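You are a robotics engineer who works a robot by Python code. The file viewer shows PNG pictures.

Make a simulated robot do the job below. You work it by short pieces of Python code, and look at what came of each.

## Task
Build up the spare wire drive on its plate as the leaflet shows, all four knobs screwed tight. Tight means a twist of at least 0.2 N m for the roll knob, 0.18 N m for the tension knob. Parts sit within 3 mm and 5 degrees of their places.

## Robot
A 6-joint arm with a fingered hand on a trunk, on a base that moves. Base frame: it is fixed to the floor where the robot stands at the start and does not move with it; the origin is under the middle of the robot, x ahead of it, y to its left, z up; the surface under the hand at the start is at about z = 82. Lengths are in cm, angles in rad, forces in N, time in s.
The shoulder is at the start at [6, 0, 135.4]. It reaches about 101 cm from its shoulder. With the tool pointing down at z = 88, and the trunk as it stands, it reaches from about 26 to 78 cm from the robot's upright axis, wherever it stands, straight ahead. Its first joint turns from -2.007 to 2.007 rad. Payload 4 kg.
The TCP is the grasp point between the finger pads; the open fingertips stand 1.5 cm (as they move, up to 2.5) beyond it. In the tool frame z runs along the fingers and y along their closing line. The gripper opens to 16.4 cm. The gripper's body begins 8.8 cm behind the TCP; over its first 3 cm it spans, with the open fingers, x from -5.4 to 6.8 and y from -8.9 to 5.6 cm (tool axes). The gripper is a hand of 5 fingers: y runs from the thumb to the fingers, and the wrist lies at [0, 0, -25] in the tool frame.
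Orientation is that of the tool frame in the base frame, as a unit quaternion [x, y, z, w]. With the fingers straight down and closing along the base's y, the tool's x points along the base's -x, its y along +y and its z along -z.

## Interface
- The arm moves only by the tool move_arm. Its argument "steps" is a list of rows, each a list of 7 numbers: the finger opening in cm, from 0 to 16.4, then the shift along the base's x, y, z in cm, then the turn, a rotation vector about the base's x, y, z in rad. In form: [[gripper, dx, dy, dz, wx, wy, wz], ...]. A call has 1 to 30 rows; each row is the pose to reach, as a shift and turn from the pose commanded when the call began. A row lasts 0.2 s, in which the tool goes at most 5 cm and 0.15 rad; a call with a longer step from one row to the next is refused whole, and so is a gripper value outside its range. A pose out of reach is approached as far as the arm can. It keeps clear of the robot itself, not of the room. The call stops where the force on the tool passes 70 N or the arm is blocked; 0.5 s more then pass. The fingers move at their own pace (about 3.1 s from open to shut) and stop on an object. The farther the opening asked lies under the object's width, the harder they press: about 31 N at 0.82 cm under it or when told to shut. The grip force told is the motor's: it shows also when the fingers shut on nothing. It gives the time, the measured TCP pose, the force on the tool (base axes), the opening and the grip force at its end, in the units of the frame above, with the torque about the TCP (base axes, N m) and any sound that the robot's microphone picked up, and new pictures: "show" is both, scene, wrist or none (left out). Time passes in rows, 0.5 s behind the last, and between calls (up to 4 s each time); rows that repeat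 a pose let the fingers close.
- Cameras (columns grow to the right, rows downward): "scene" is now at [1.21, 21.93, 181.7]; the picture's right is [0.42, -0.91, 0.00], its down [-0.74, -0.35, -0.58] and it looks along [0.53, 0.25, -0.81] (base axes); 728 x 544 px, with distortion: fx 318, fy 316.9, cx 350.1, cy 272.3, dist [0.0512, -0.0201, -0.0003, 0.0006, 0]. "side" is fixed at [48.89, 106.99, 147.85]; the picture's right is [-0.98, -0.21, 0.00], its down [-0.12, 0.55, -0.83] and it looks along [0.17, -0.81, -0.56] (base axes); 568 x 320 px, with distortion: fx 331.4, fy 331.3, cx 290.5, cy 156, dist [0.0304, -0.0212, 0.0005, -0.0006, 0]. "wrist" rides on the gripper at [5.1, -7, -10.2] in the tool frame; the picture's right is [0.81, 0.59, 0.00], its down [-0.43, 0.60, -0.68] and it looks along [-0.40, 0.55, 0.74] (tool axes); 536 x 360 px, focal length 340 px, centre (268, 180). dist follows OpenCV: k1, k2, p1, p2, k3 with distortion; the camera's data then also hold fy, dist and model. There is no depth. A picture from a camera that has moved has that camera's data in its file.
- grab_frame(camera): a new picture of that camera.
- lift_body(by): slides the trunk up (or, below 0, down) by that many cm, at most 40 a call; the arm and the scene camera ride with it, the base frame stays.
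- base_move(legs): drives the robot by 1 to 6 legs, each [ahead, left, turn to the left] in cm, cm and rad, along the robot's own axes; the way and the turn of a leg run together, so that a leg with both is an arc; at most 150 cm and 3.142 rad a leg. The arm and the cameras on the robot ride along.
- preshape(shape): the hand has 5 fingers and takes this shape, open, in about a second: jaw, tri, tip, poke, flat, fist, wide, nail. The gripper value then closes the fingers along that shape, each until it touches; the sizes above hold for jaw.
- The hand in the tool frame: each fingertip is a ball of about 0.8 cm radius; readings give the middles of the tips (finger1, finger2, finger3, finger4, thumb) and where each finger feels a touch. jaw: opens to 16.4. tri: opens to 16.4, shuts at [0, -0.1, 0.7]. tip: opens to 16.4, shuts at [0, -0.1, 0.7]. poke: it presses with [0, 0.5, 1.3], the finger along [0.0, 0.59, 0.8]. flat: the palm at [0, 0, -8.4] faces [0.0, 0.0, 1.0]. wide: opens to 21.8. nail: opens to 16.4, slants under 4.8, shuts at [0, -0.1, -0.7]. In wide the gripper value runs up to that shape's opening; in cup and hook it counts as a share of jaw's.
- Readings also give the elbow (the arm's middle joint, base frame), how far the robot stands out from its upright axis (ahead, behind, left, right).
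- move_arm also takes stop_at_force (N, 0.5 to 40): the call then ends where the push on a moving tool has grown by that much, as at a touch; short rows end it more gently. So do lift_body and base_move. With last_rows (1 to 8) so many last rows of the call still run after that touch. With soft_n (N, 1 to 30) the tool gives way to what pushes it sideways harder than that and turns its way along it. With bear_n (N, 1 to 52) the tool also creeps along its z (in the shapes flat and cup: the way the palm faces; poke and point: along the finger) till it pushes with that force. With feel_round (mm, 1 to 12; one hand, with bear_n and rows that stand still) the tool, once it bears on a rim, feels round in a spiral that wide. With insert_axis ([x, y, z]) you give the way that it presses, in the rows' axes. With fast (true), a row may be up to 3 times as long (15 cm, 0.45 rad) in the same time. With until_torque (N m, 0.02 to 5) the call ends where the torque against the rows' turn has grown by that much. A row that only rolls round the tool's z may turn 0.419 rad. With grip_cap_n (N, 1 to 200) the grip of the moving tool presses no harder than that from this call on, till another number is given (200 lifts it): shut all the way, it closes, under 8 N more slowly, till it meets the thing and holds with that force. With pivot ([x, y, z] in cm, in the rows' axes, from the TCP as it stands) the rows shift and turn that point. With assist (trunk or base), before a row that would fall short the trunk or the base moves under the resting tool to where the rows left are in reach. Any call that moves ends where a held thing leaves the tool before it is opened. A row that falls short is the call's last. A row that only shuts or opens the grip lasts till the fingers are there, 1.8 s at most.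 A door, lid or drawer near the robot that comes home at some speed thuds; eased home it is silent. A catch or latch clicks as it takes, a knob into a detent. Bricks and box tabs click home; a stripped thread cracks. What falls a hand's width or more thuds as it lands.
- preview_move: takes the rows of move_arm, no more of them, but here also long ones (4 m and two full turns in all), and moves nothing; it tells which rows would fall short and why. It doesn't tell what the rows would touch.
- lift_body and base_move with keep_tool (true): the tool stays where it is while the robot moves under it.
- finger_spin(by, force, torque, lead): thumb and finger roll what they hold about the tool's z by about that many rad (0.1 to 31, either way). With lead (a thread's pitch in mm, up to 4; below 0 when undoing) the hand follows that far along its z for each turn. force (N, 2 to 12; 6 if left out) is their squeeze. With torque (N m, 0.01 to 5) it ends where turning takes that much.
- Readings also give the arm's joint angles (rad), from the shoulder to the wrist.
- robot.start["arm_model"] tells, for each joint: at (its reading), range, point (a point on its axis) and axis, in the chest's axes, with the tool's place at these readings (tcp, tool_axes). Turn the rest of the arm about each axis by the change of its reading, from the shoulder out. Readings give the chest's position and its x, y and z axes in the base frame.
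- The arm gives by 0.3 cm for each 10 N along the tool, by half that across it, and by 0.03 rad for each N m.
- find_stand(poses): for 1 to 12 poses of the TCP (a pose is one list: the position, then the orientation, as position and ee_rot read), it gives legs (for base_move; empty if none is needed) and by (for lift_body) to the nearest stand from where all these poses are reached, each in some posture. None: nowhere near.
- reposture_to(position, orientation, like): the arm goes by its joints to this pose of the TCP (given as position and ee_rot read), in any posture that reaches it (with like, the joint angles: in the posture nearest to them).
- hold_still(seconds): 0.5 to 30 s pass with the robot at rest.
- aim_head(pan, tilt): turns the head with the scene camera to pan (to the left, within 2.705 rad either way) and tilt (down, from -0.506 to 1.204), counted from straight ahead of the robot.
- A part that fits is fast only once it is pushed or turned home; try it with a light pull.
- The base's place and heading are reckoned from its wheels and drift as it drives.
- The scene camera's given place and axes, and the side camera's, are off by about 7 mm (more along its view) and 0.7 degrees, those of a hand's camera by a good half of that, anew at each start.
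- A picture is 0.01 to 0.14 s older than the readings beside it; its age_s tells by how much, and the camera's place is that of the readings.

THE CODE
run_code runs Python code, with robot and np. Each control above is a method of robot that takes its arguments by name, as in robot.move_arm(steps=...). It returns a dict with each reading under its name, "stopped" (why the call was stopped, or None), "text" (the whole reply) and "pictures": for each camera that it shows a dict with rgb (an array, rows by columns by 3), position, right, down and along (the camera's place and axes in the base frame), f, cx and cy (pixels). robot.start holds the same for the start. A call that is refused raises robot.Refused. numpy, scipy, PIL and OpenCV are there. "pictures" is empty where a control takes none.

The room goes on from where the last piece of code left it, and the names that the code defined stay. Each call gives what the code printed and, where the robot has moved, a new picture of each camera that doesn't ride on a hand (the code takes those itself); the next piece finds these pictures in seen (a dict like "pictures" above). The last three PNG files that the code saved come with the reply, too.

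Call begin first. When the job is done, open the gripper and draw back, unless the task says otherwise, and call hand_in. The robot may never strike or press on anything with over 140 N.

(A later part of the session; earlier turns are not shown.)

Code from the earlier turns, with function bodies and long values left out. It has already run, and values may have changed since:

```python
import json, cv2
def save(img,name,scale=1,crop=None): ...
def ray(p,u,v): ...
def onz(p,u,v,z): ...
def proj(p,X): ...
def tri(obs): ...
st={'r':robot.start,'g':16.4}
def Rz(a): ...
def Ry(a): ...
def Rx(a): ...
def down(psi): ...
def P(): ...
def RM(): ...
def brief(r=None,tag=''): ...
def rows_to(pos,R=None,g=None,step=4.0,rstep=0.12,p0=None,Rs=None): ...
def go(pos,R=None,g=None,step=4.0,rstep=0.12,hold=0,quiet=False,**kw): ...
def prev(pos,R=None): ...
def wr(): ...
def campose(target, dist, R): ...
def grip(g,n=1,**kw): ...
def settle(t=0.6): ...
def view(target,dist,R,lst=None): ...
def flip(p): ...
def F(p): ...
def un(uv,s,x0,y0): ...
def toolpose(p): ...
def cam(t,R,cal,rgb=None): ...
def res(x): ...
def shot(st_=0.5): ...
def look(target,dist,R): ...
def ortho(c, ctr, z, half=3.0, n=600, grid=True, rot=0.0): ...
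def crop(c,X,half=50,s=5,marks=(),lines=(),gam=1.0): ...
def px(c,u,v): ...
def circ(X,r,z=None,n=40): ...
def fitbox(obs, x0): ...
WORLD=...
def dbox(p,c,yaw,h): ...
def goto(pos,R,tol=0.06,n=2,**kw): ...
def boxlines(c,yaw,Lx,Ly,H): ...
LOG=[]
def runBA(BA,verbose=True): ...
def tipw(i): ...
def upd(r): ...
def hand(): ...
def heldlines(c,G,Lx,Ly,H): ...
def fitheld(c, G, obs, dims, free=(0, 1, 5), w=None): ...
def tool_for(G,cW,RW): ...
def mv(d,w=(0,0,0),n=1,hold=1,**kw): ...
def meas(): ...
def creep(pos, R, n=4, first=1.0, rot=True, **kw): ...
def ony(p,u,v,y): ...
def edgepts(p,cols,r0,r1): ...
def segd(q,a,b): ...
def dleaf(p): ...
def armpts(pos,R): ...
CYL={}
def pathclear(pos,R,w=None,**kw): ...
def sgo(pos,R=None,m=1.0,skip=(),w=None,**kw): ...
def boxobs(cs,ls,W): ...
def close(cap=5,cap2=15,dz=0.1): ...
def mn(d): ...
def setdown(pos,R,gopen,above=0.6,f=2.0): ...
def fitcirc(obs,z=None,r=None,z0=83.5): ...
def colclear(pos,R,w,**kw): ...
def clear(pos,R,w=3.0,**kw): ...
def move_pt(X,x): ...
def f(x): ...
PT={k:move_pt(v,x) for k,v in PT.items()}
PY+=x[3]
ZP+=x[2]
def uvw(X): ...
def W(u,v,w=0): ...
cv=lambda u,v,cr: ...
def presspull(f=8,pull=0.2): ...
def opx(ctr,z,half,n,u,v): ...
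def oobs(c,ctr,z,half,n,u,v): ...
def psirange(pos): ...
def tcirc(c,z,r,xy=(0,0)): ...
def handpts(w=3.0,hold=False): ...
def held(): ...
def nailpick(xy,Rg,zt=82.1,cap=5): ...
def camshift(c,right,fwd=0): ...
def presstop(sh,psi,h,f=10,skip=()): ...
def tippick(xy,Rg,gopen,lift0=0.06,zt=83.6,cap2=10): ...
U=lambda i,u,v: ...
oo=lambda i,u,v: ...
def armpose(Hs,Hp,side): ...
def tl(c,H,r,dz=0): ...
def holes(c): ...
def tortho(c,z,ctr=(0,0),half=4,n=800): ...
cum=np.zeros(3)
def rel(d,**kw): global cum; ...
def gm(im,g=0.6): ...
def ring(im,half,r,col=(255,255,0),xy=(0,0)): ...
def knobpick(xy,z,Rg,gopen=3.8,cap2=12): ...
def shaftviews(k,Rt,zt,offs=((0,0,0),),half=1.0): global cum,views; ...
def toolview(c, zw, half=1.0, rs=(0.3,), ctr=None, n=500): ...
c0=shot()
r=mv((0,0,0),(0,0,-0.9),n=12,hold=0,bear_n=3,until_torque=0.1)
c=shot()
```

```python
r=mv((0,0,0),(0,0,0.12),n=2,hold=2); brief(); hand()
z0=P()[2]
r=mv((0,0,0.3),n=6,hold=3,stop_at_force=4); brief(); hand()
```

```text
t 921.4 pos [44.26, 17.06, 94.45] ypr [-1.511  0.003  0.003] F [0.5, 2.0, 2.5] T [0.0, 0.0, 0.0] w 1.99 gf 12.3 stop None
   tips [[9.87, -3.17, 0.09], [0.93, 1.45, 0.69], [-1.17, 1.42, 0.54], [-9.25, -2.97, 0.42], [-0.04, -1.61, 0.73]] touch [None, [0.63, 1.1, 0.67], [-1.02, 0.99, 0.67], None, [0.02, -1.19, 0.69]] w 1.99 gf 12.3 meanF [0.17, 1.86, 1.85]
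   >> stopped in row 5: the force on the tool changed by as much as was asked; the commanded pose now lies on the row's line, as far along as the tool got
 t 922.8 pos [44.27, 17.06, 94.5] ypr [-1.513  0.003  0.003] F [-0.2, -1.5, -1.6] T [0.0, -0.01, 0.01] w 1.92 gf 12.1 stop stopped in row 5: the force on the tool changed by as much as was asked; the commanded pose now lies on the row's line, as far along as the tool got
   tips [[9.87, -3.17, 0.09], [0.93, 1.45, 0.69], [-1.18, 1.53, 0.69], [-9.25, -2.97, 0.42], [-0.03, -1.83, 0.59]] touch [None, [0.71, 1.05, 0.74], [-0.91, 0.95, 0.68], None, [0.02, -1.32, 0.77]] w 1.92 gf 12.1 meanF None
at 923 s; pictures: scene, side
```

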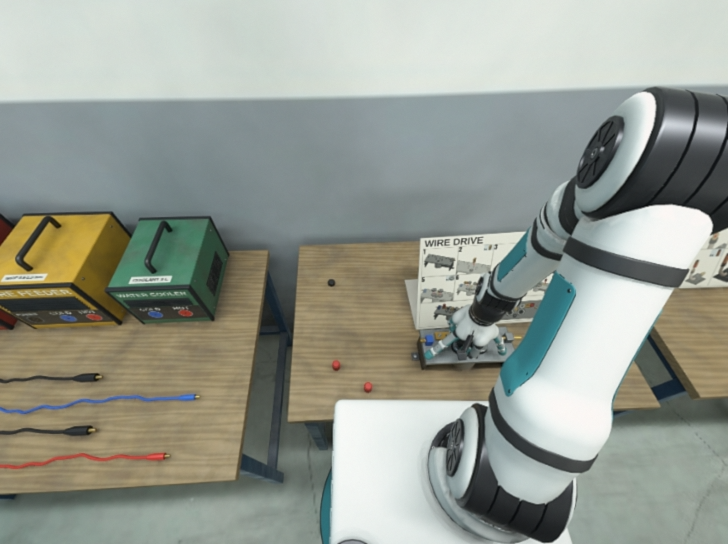

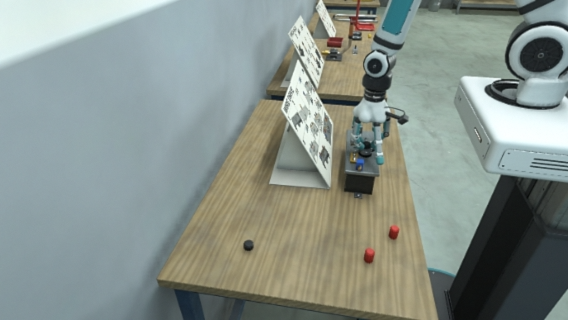

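```python
r=grip(2.8,2); brief(); hand()
r=mv((0,0,0),(0,0,0.78),n=7,hold=1,stop_at_force=4); brief(); hand()
c=shot()
save(np.hstack([toolview(c,92.49,2.5,(1.75,))]+[ring(gm(tortho(c,0.1,(0,0),2,500)),2,0.99)]),'a.png'); save(c['rgb'],'b.png',2)
```

```text
t 924.5 pos [44.07, 17.09, 94.68] ypr [-1.511  0.003  0.003] F [0.4, 0.9, 0.8] T [0.0, -0.01, 0.06] w 2.8 gf 0.1 stop None
   tips [[9.68, -3.17, 0.18], [1.32, 1.89, 0.72], [-1.46, 1.82, 0.63], [-9.25, -2.97, 0.42], [0.02, -2.17, 0.72]] touch [None, None, [-2.22, 1.98, 0.76], None, None] w 2.8 gf 0.1 meanF [-0.06, -0.02, -0.25]
 t 926.6 pos [44.21, 16.93, 94.59] ypr [-0.73   0.005  0.002] F [-0.1, 0.1, 0.3] T [0.02, 0.0, 0.01] w 2.62 gf 0.0 stop None
   tips [[10.94, -3.47, -0.64], [1.22, 1.81, 0.74], [-1.29, 1.79, 0.66], [-11.1, -3.54, -1.02], [0.02, -2.17, 0.72]] touch None w 2.62 gf 0.0 meanF None
at 927 s; pictures: scene, side, a.png, b.png
```

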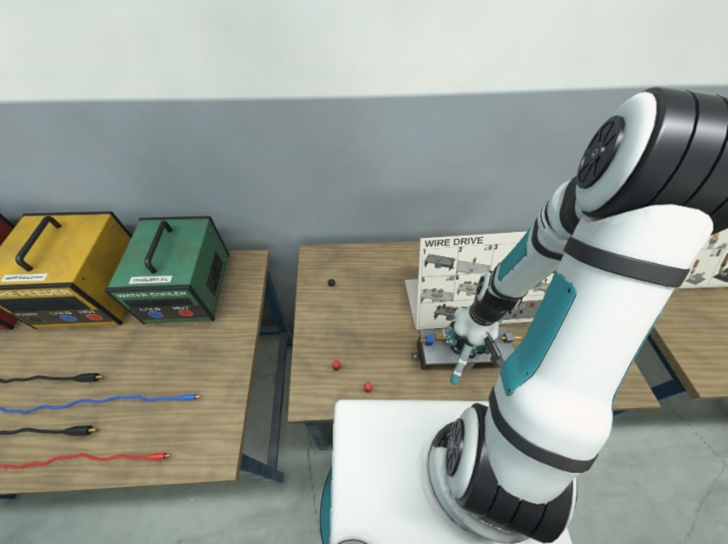

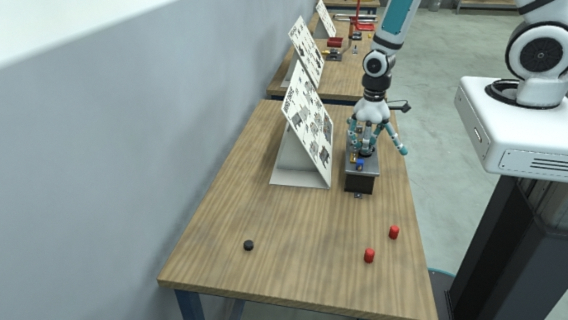

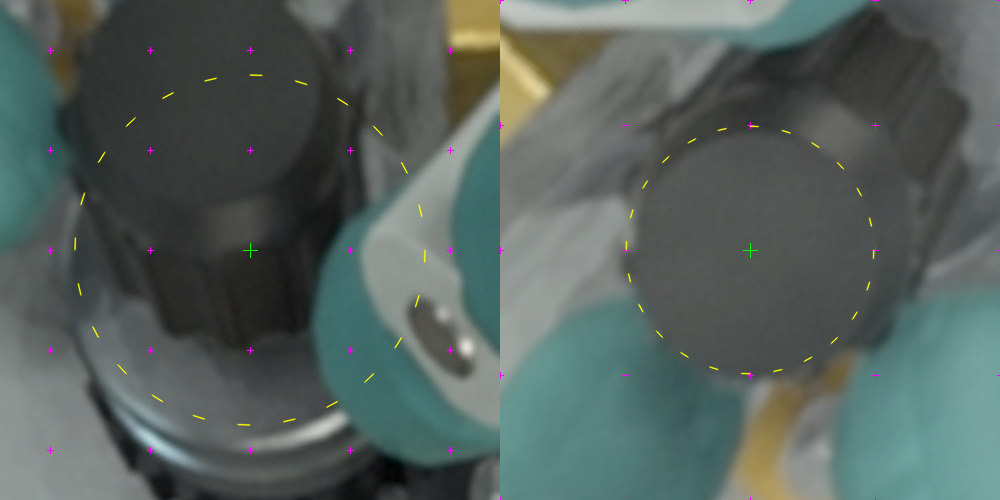

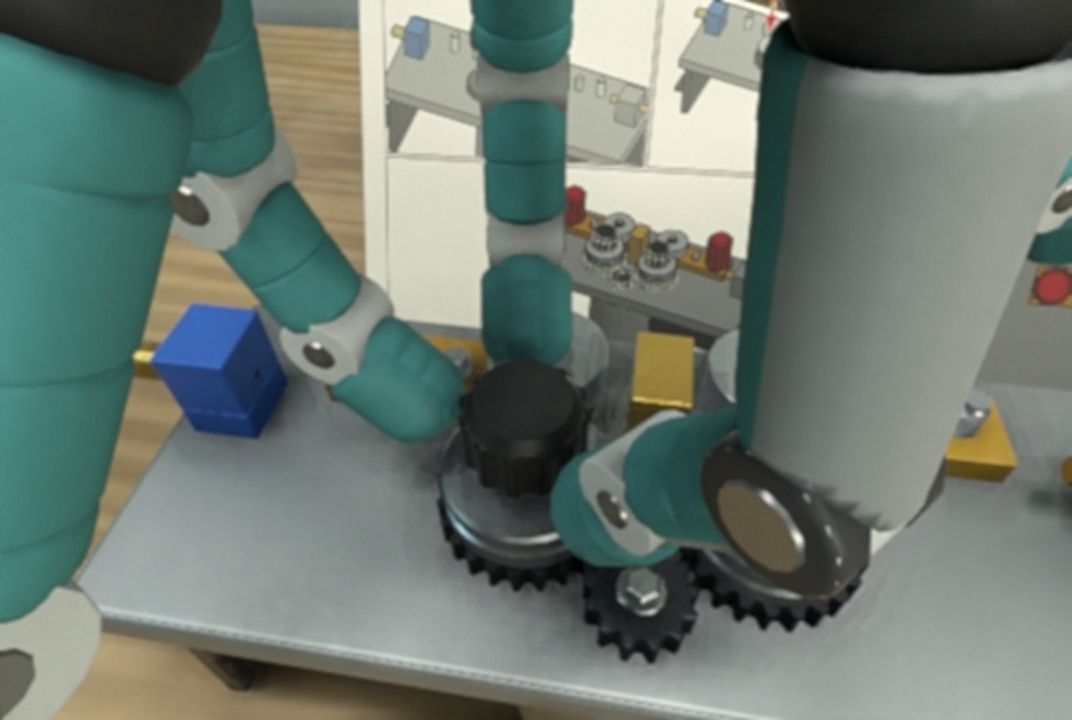

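```python
def spin(by,**kw):
    r=robot.finger_spin(by=by,**kw); upd(r); st['g']=float(r['width']); brief(); hand(); return r
ca=c
r=spin(3.1,force=6,torque=0.12,lead=1.0); print(r['text'])
c=shot()
save(np.hstack([toolview(c,92.49,2.5,(1.75,))]+[ring(gm(tortho(c,0.1,(0,0),2,500)),2,0.99)]),'a.png'); save(c['rgb'],'b.png',2)
```

```text
>> heard: pop | fingers rolled: 0.716 | strokes: 2
 t 940.1 pos [44.2, 17.26, 95.08] ypr [-2.161 -0.002 -0.008] F [0.6, 1.3, 0.4] T [-0.01, 0.02, -0.01] w 2.1 gf 3.5 stop it has come off its thread and is still held
   tips [[9.48, -3.07, 0.25], [1.01, 1.42, 0.62], [-0.99, 1.78, 0.59], [-9.57, -3.1, 0.2], [0.08, -1.76, 0.7]] touch [None, [0.48, 0.97, 0.65], [-0.85, 1.39, 0.71], None, [-0.07, -1.16, 0.74]] w 2.1 gf 3.5 meanF None
time_s: 940.1
position: [44.2, 17.26, 95.08]
ee_rot: [0.882, 0.471, -0.003, -0.003]
force: [0.6, 1.3, 0.4]
wrist_torque: [-0.01, 0.02, -0.01]
width: 2.1
gripper_force: 3.5
shape: tip
fingertips: [[9.48, -3.07, 0.25], [1.01, 1.42, 0.62], [-0.99, 1.78, 0.59], [-9.57, -3.1, 0.2], [0.08, -1.76, 0.7]]
touch: [-, [0.48, 0.97, 0.65], [-0.85, 1.39, 0.71], -, [-0.07, -1.16, 0.74]]
joint angles: [0.332, 0.459, 0.0, 2.433, 0.0, 0.253, 0.253]
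elbow: [31.5, 21.86, 158.49]
trunk travel left (down, up): [-81.2, 17.8]
robot x, y, heading: [7.12, 27.74, -0.004]
stands out: [43.3, 33.5, 30.9, 30.8]
chest position: [7.36, 28.06, 128.52]
chest axes: [[1.0, -0.0045, -0.0011], [0.0045, 1.0, -0.0005], [0.0011, 0.0005, 1.0]]
head pan, tilt: [0.0, 0.951]
heard: pop
fingers rolled: 0.716
strokes: 2
stopped: it has come off its thread and is still held
at 941 s; pictures: scene, side, a.png, b.png
```

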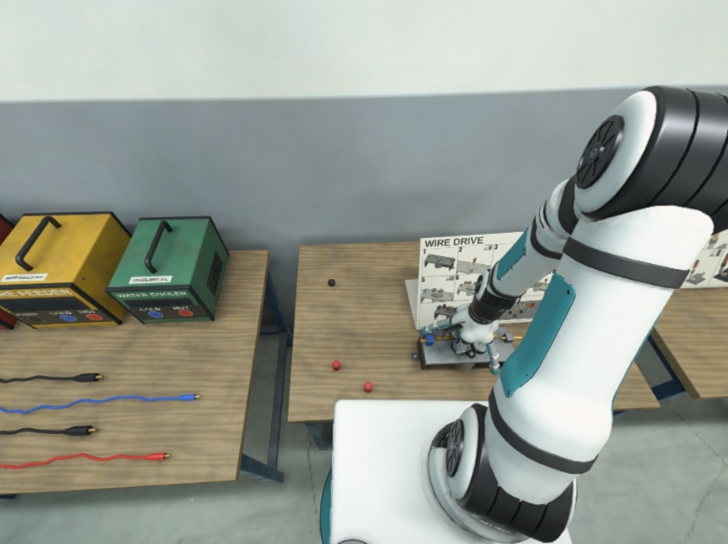

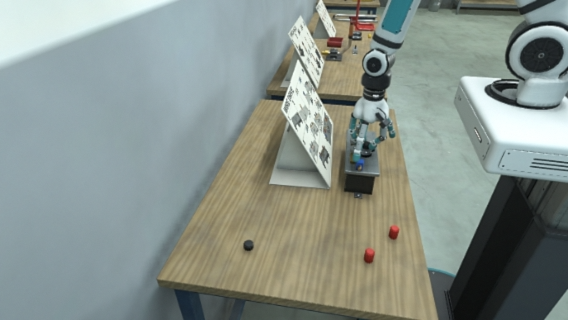

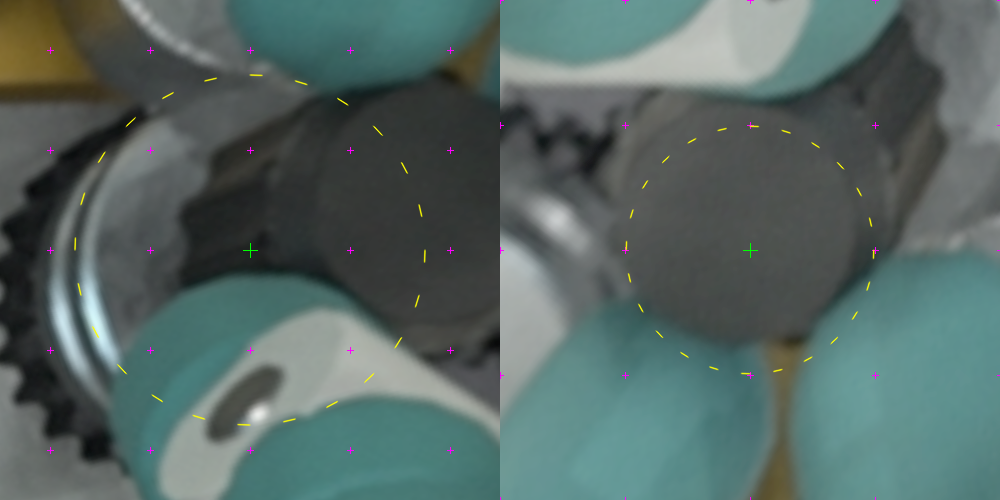

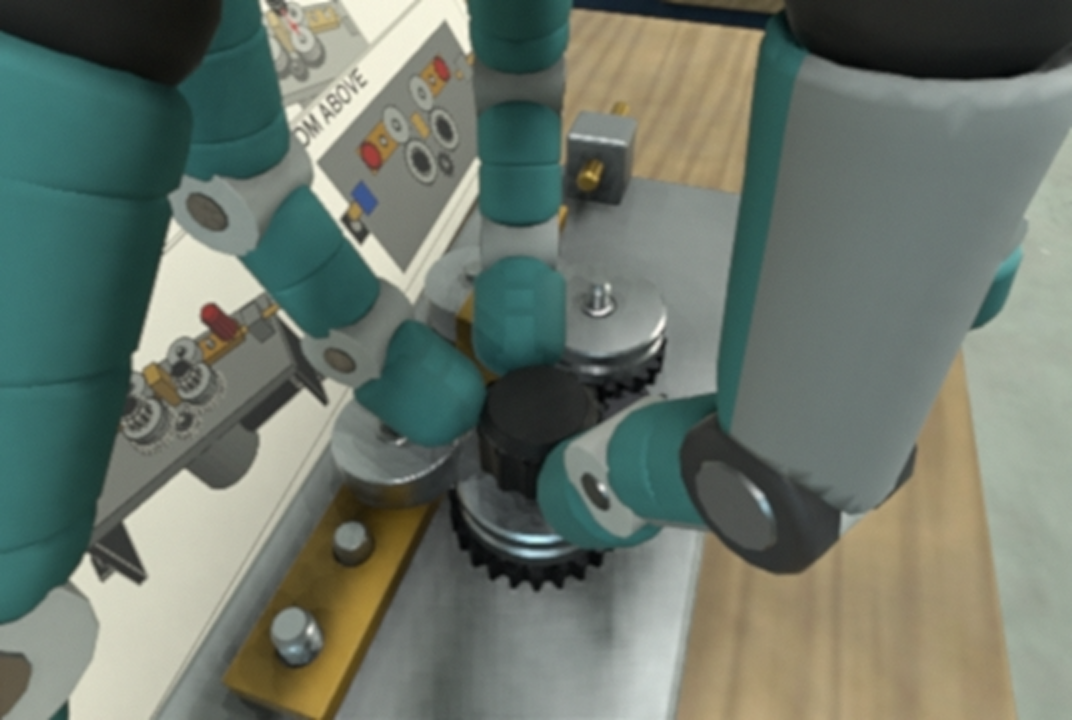

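```python
a=cv2.resize(seen['side']['rgb'][115:195,330:410],None,fx=9,fy=9,interpolation=cv2.INTER_CUBIC)
b=cv2.resize(seen['scene']['rgb'][300:380,430:510],None,fx=9,fy=9,interpolation=cv2.INTER_CUBIC)
save(np.hstack([a,b]),'a.png')
print(WORLD)
def boxlines(k):
    c0,y,h=WORLD[k]; c0=np.array(c0); h=np.array(h)
    cs=lambda s:c0+Rz(y)@(h*np.array(s))
    top=np.array([cs(s) for s in ((1,1,1),(1,-1,1),(-1,-1,1),(-1,1,1),(1,1,1))])
    return [top]+[np.array([cs((i,j,1)),cs((i,j,-1))]) for i in (1,-1) for j in (1,-1)]
save(np.hstack([crop(k,W(0,0,2),70,5,lines=boxlines('guide'),gam=0.8) for k in (ca,c)]),'b.png')
```

```text
{'plate': (array([45.31 , 14.435, 86.293]), np.float64(0.044423009941751475), array([ 4.85, 12.35,  4.2 ])), 'outlet': (array([46.691,  3.636, 91.793]), np.float64(0.044423009941751475), array([1.15, 1.  , 1.3 ])), 'guide': (array([46.211, 14.425, 92.143]), np.float64(0.044423009941751475), array([1.  , 0.6 , 1.65])), 'blue': (array([45.731, 25.233, 91.843]), np.float64(0.044423009941751475), array([1.  , 0.9 , 1.35])), 'tubeR': (array([46.727,  2.836, 91.893]), np.float64(0.044423009941751475), array([0.35, 3.3 , 0.35])), 'tubeL': (array([45.661, 26.813, 91.943]), np.float64(0.044423009941751475), array([0.45, 0.8 , 0.45]))}
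at 941 s; pictures: a.png, b.png
```

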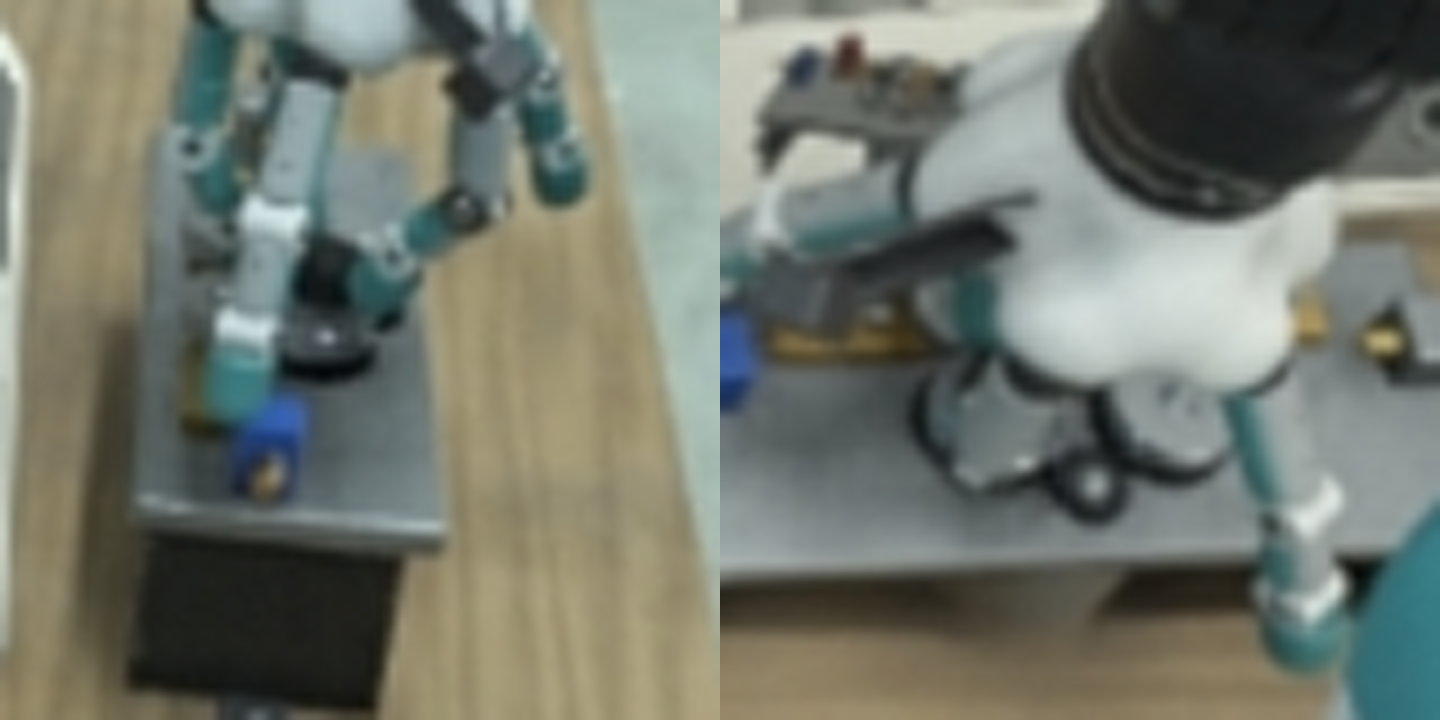

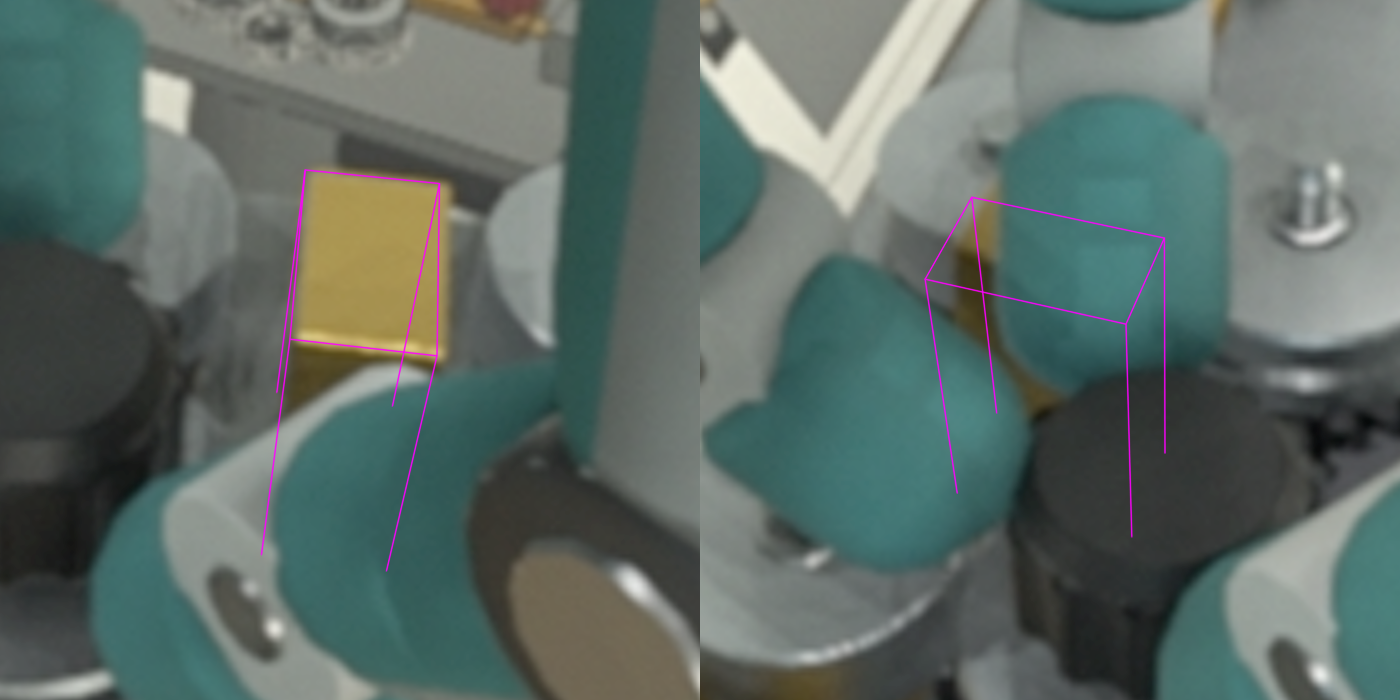

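```python
r=grip(2.6,2); brief(); hand()
r=mv((0,0,1.8),n=6,hold=1,stop_at_force=5); brief(); hand()
c1=shot()
r=mv((0,0,1.5),n=3,hold=0)
grip(5,1)
sgo(np.array([45.5,16.5,98.8]),down(-0.73),step=1,m=0.5)
c2=shot()
save(np.hstack([crop(k,W(0,0,2),70,5,lines=boxlines('guide'),gam=0.8) for k in (c1,c2)]),'b.png'); save(c2['rgb'],'a.png',2)
```

```text
t 941.7 pos [44.18, 17.25, 95.08] ypr [-2.161 -0.002 -0.008] F [-0.3, 0.3, -0.9] T [-0.02, 0.02, 0.01] w 2.65 gf 0.0 stop None
   tips [[9.24, -3.0, 0.34], [1.12, 1.54, 0.55], [-0.91, 1.81, 0.49], [-9.32, -3.11, 0.3], [0.0, -1.99, 0.69]] touch [None, None, [-1.41, 1.9, 0.84], None, None] w 2.65 gf 0.0 meanF [0.39, 0.84, -0.18]
 t 943.6 pos [44.21, 17.18, 96.83] ypr [-2.161 -0.002 -0.008] F [-0.1, 0.6, -0.7] T [-0.01, -0.03, 0.0] w 2.61 gf 0.0 stop None
   tips [[11.25, -3.72, -0.99], [1.24, 1.71, 0.63], [-1.33, 1.67, 0.73], [-11.16, -3.62, -1.16], [0.06, -2.12, 0.7]] touch None w 2.61 gf 0.0 meanF None
at 949 s; pictures: scene, side, b.png, a.png
```

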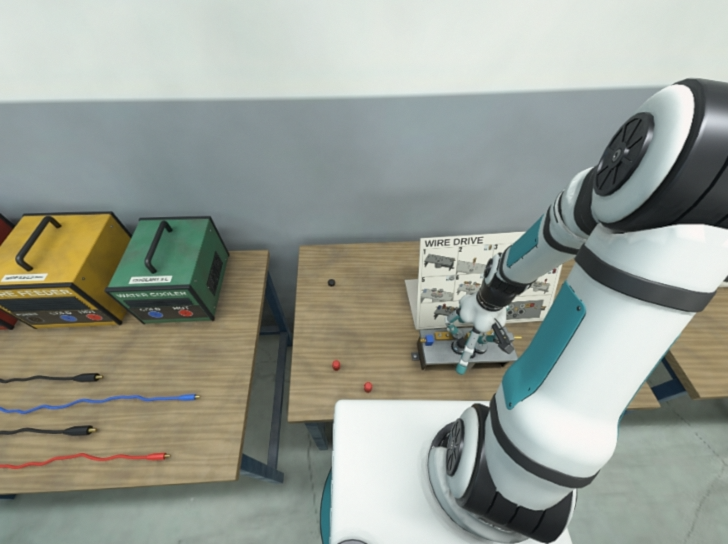

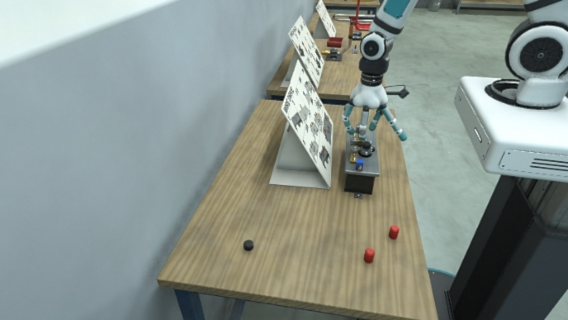

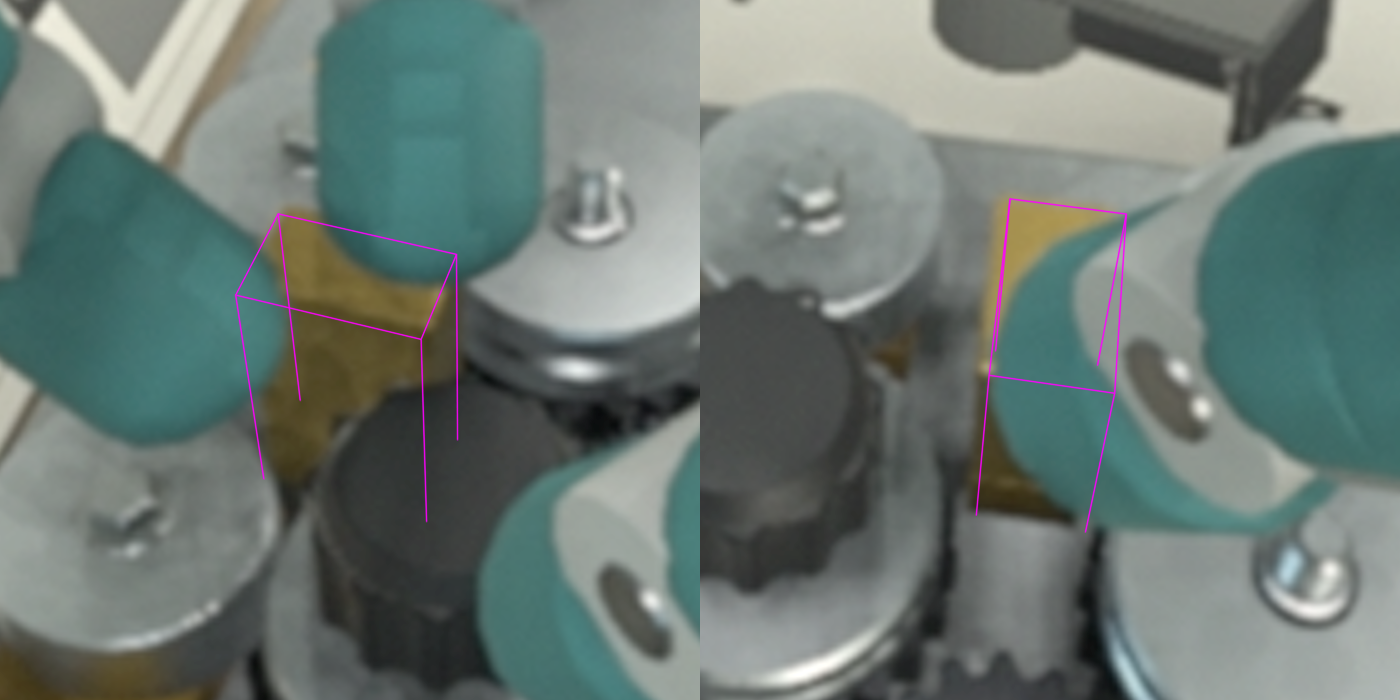

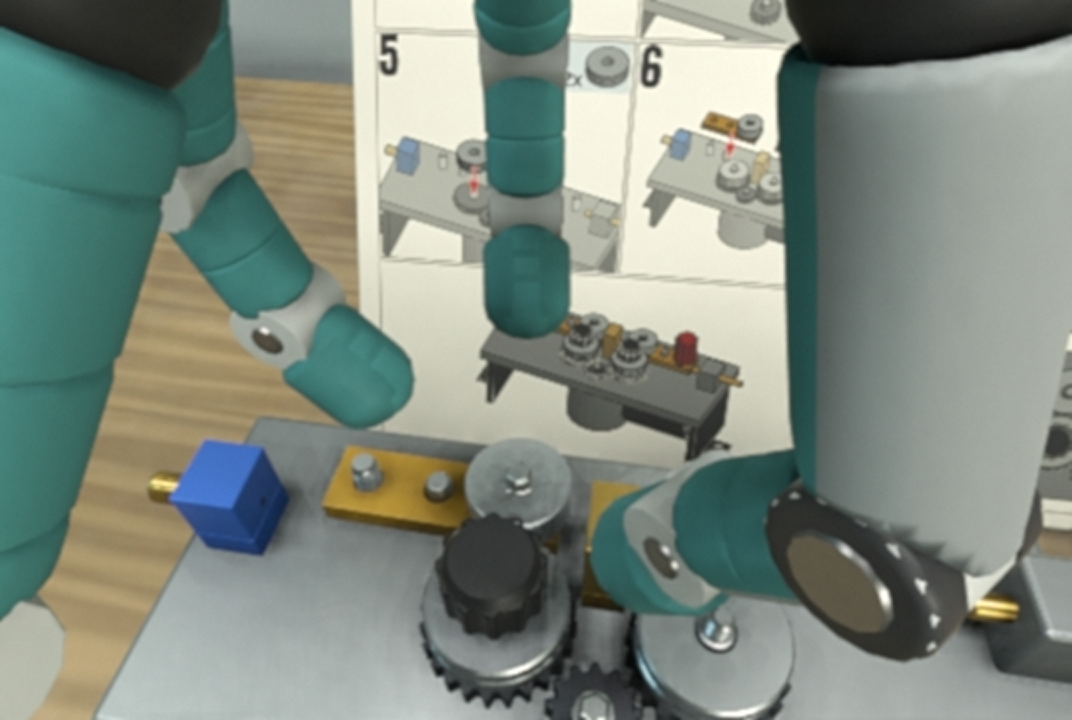

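```python
for i,r in enumerate(LOG):
    if 'heard' in r['text']: print(i,r['time_s'],r['heard'] if 'heard' in r else '',r['position'],r['force'],r.get('stopped'))
CYL['kL']=(np.r_[PT['shL'][:2],ZP+4.1],1.25)
sgo(np.array([46.2,13.3,98.2]),down(-0.73),step=1,m=0.5)
c3=shot()
save(np.hstack([crop(c3,W(0,0,2),55,7,lines=boxlines('guide'),gam=0.8),crop(c3,PT['shL'],55,7,gam=0.7,lines=[circ(np.r_[PT['shL'][:2],ZP+3.7],0.99),circ(np.r_[PT['shL'][:2],ZP+2],1.75)])]),'b.png'); save(c3['rgb'],'a.png',2)
```

```text
88 202.4 snap [46.12, 14.36, 93.72] [-1.5, 0.3, 10.0] None
263 442.6 snap [45.73, 25.32, 93.62] [0.7, -0.1, 0.4] stopped in row 13: the force on the tool changed by as much as was asked; the commanded pose now lies on the row's line, as far along as the tool got
625 940.1 pop [44.2, 17.26, 95.08] [0.6, 1.3, 0.4] it has come off its thread and is still held
at 951 s; pictures: scene, side, b.png, a.png
```

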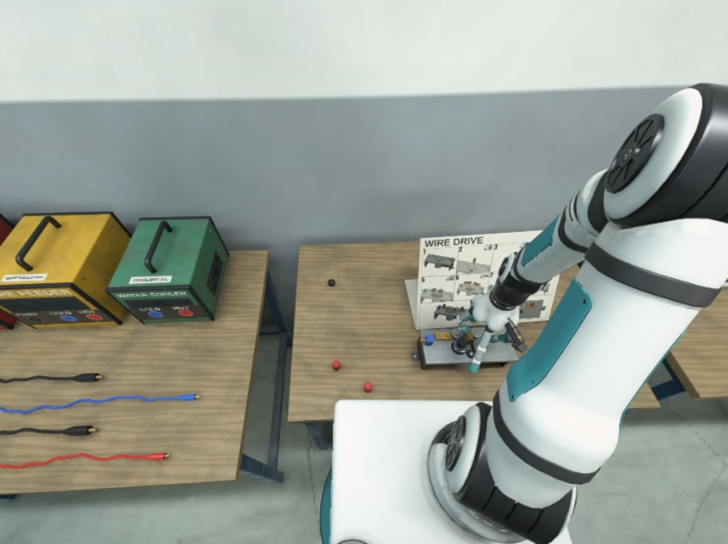

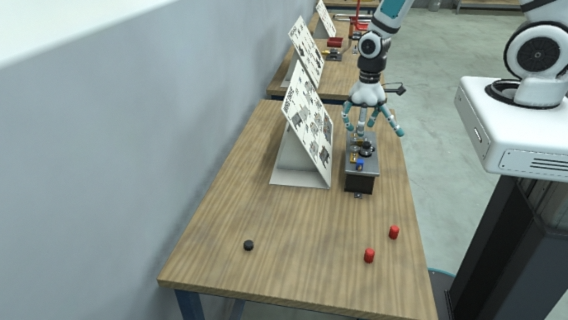

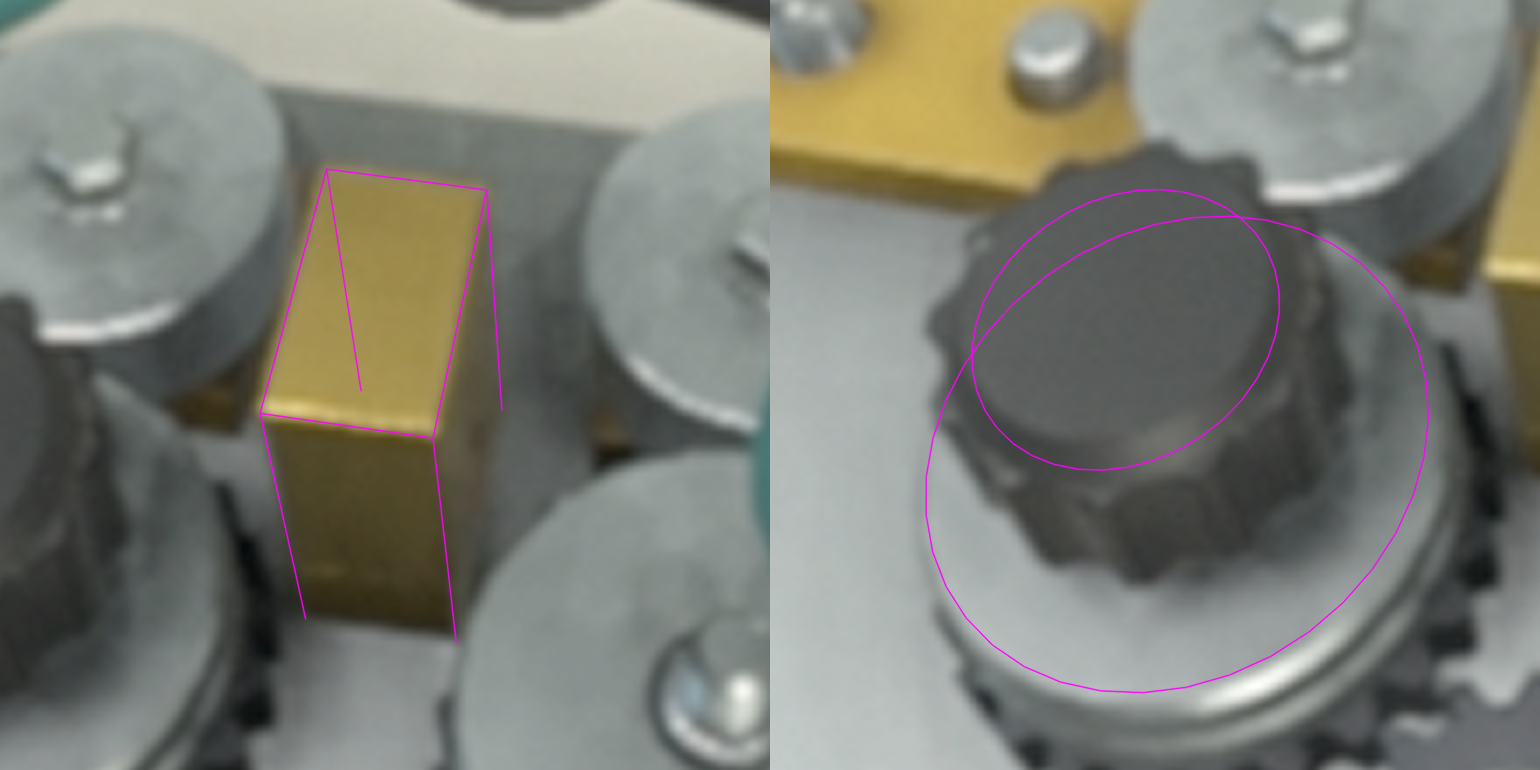

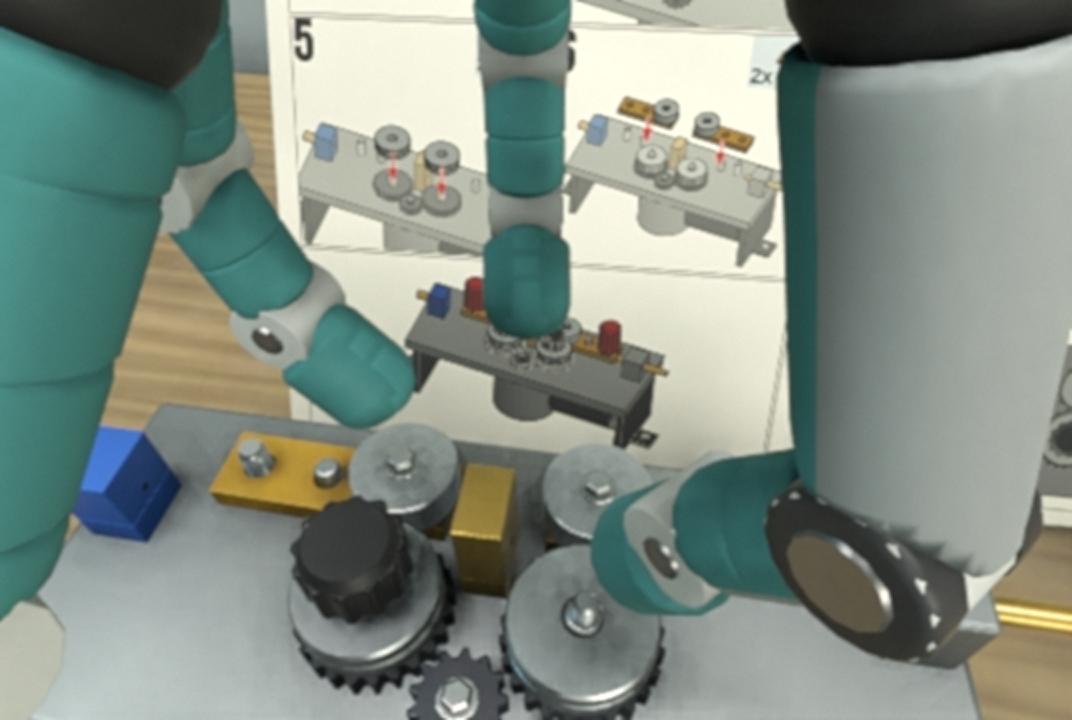

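```python
gc=WORLD['guide'][0]; Rp=down(PY-np.pi/2)
pp=np.r_[gc[:2],ZP+3.3+1.5]
print(clear(pp,Rp,0.3,hold=True,lim=1.5))
sgo(pp+[0,0,3],Rp,step=1,m=0.5)
grip(0.3,6,grip_cap_n=8); hand()
creep(pp+[0,0,0.5],Rp,n=4,stop_at_force=3)
r=mv((0,0,-0.9),n=11,hold=0,stop_at_force=3); print('touch at',P()[2]-1.5-ZP); hand()
c=shot()
r=mv((0,0,0),n=1,hold=10,bear_n=12); print('pressed at',P()[2]-1.5-ZP,r['force']); hand()
c2=shot(); save(np.hstack([c['rgb'],c2['rgb']]),'a.png',1.5)
```

```text
{'guide': 0.1, 'kL': 0.8}
   tips [[9.98, -3.33, 0.02], [0.46, 0.26, 1.06], [-0.77, 0.46, 0.9], [-9.1, -3.05, 0.4], [-0.02, -0.68, 0.62]] touch None w 0.01 gf 8.0 meanF [-0.06, -0.03, -0.04]
creep end err [-0.032  0.078  0.002] rot mrad [ 4.862  2.411 -1.493] F [0.1, -0.6, 0.4]
   >> heard: snap | stopped in row 4: the force on the tool changed by as much as was asked; the commanded pose now lies on the row's line, as far along as the tool got
touch at 3.7771152967717967
   tips [[9.98, -3.33, 0.02], [0.46, 0.26, 1.06], [-0.77, 0.46, 0.9], [-8.97, -2.95, 0.52], [-0.02, -0.68, 0.62]] touch None w 0.01 gf 8.2 meanF None
pressed at 3.7471152967717956 [-0.4, -0.3, 12.5]
   tips [[9.98, -3.33, 0.02], [0.48, 0.17, 0.88], [-0.66, 0.29, 0.82], [-8.97, -2.95, 0.52], [0.04, -0.71, 0.73]] touch None w 0.01 gf 7.8 meanF [-0.45, -0.05, 11.53]
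at 964 s; pictures: scene, side, a.png
```

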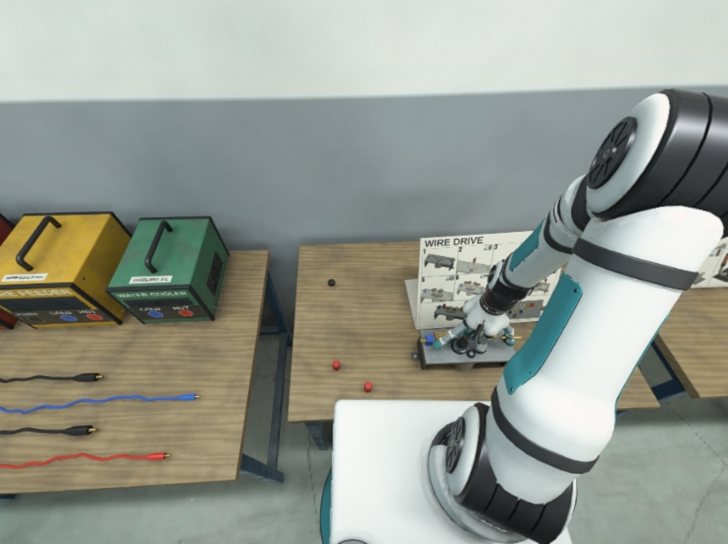

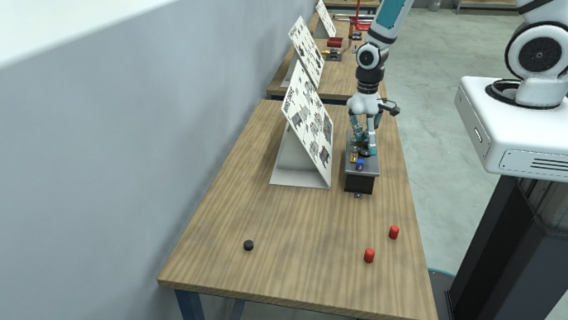

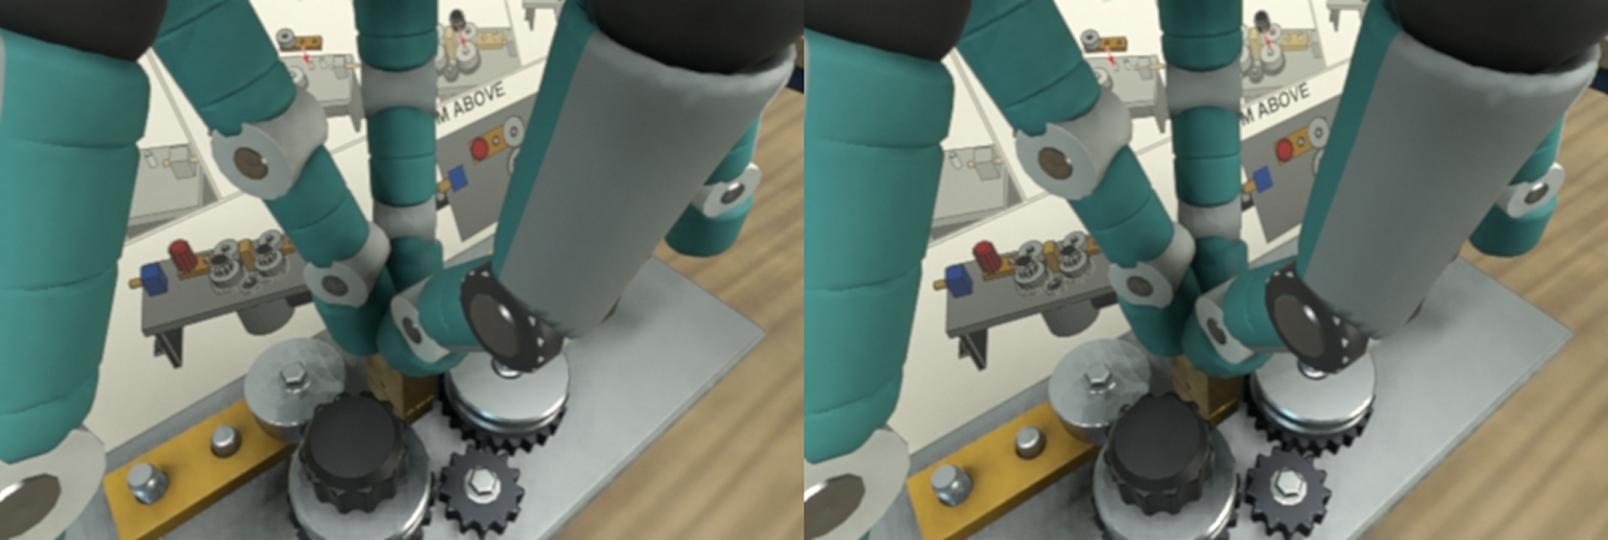

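```python
mv((0,0,2.5),n=5,hold=0)
grip(3.4,2)
KL=np.array([44.19,17.03])
for psi in (0.1,0,-0.15,-0.3,-1.2,-1.3,-1.4,-1.5):
    print(psi,[clear(np.r_[KL,ZP+3.8],down(psi),w,hold=True,lim=0.8,skip=('shL','kL')) for w in (2.0,2.9)])
sgo(np.r_[KL,97.5],down(-0.2),step=1,m=0.5)
creep(np.r_[KL,94.6],down(-0.2),n=5,stop_at_force=3); hand()
c=shot()
def kview(c,z=0.1,r=0.99): return ring(gm(tortho(c,z,(0,0),2,500)),2,r)
save(np.hstack([toolview(c,92.49,2.5,(1.75,)),kview(c)]),'a.png'); save(c['rgb'],'b.png',2)
```

```text
0.1 [{'guide': 0.1, 'rollL': 0.4}, {'guide': -0.0, 'rollL': 0.5}]
0 [{'guide': 0.2, 'rollL': 0.4}, {'guide': 0.2, 'rollL': 0.5}]
-0.15 [{'rollL': 0.4, 'guide': 0.5, 'prL': 0.8}, {'rollL': 0.5, 'guide': 0.5, 'prL': 0.7}]
-0.3 [{'rollL': 0.4, 'prL': 0.6, 'guide': 0.8}, {'rollL': 0.5, 'prL': 0.6}]
-1.2 [{'rollL': 0.4, 'prL': 0.5, 'guide': 0.7, 'hexL': 0.8}, {'prL': 0.4, 'rollL': 0.5, 'hexL': 0.5, 'guide': 0.6}]
-1.3 [{'rollL': 0.4, 'guide': 0.5, 'prL': 0.5}, {'guide': 0.3, 'prL': 0.5, 'rollL': 0.5, 'hexL': 0.7}]
-1.4 [{'guide': 0.3, 'rollL': 0.4, 'prL': 0.6}, {'guide': 0.1, 'prL': 0.5, 'rollL': 0.5}]
-1.5 [{'guide': 0.2, 'rollL': 0.4, 'prL': 0.6}, {'guide': -0.1, 'rollL': 0.5, 'prL': 0.6}]
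creep end err [-0.067  0.012 -0.053] rot mrad [ 0.682  0.112 -2.877] F [0.9, -0.6, 1.1]
   tips [[11.28, -3.69, -1.07], [1.53, 2.06, 0.64], [-1.43, 2.01, 0.68], [-11.23, -3.79, -1.13], [-0.06, -2.56, 0.72]] touch None w 3.25 gf 0.1 meanF None
at 974 s; pictures: scene, side, a.png, b.png
```

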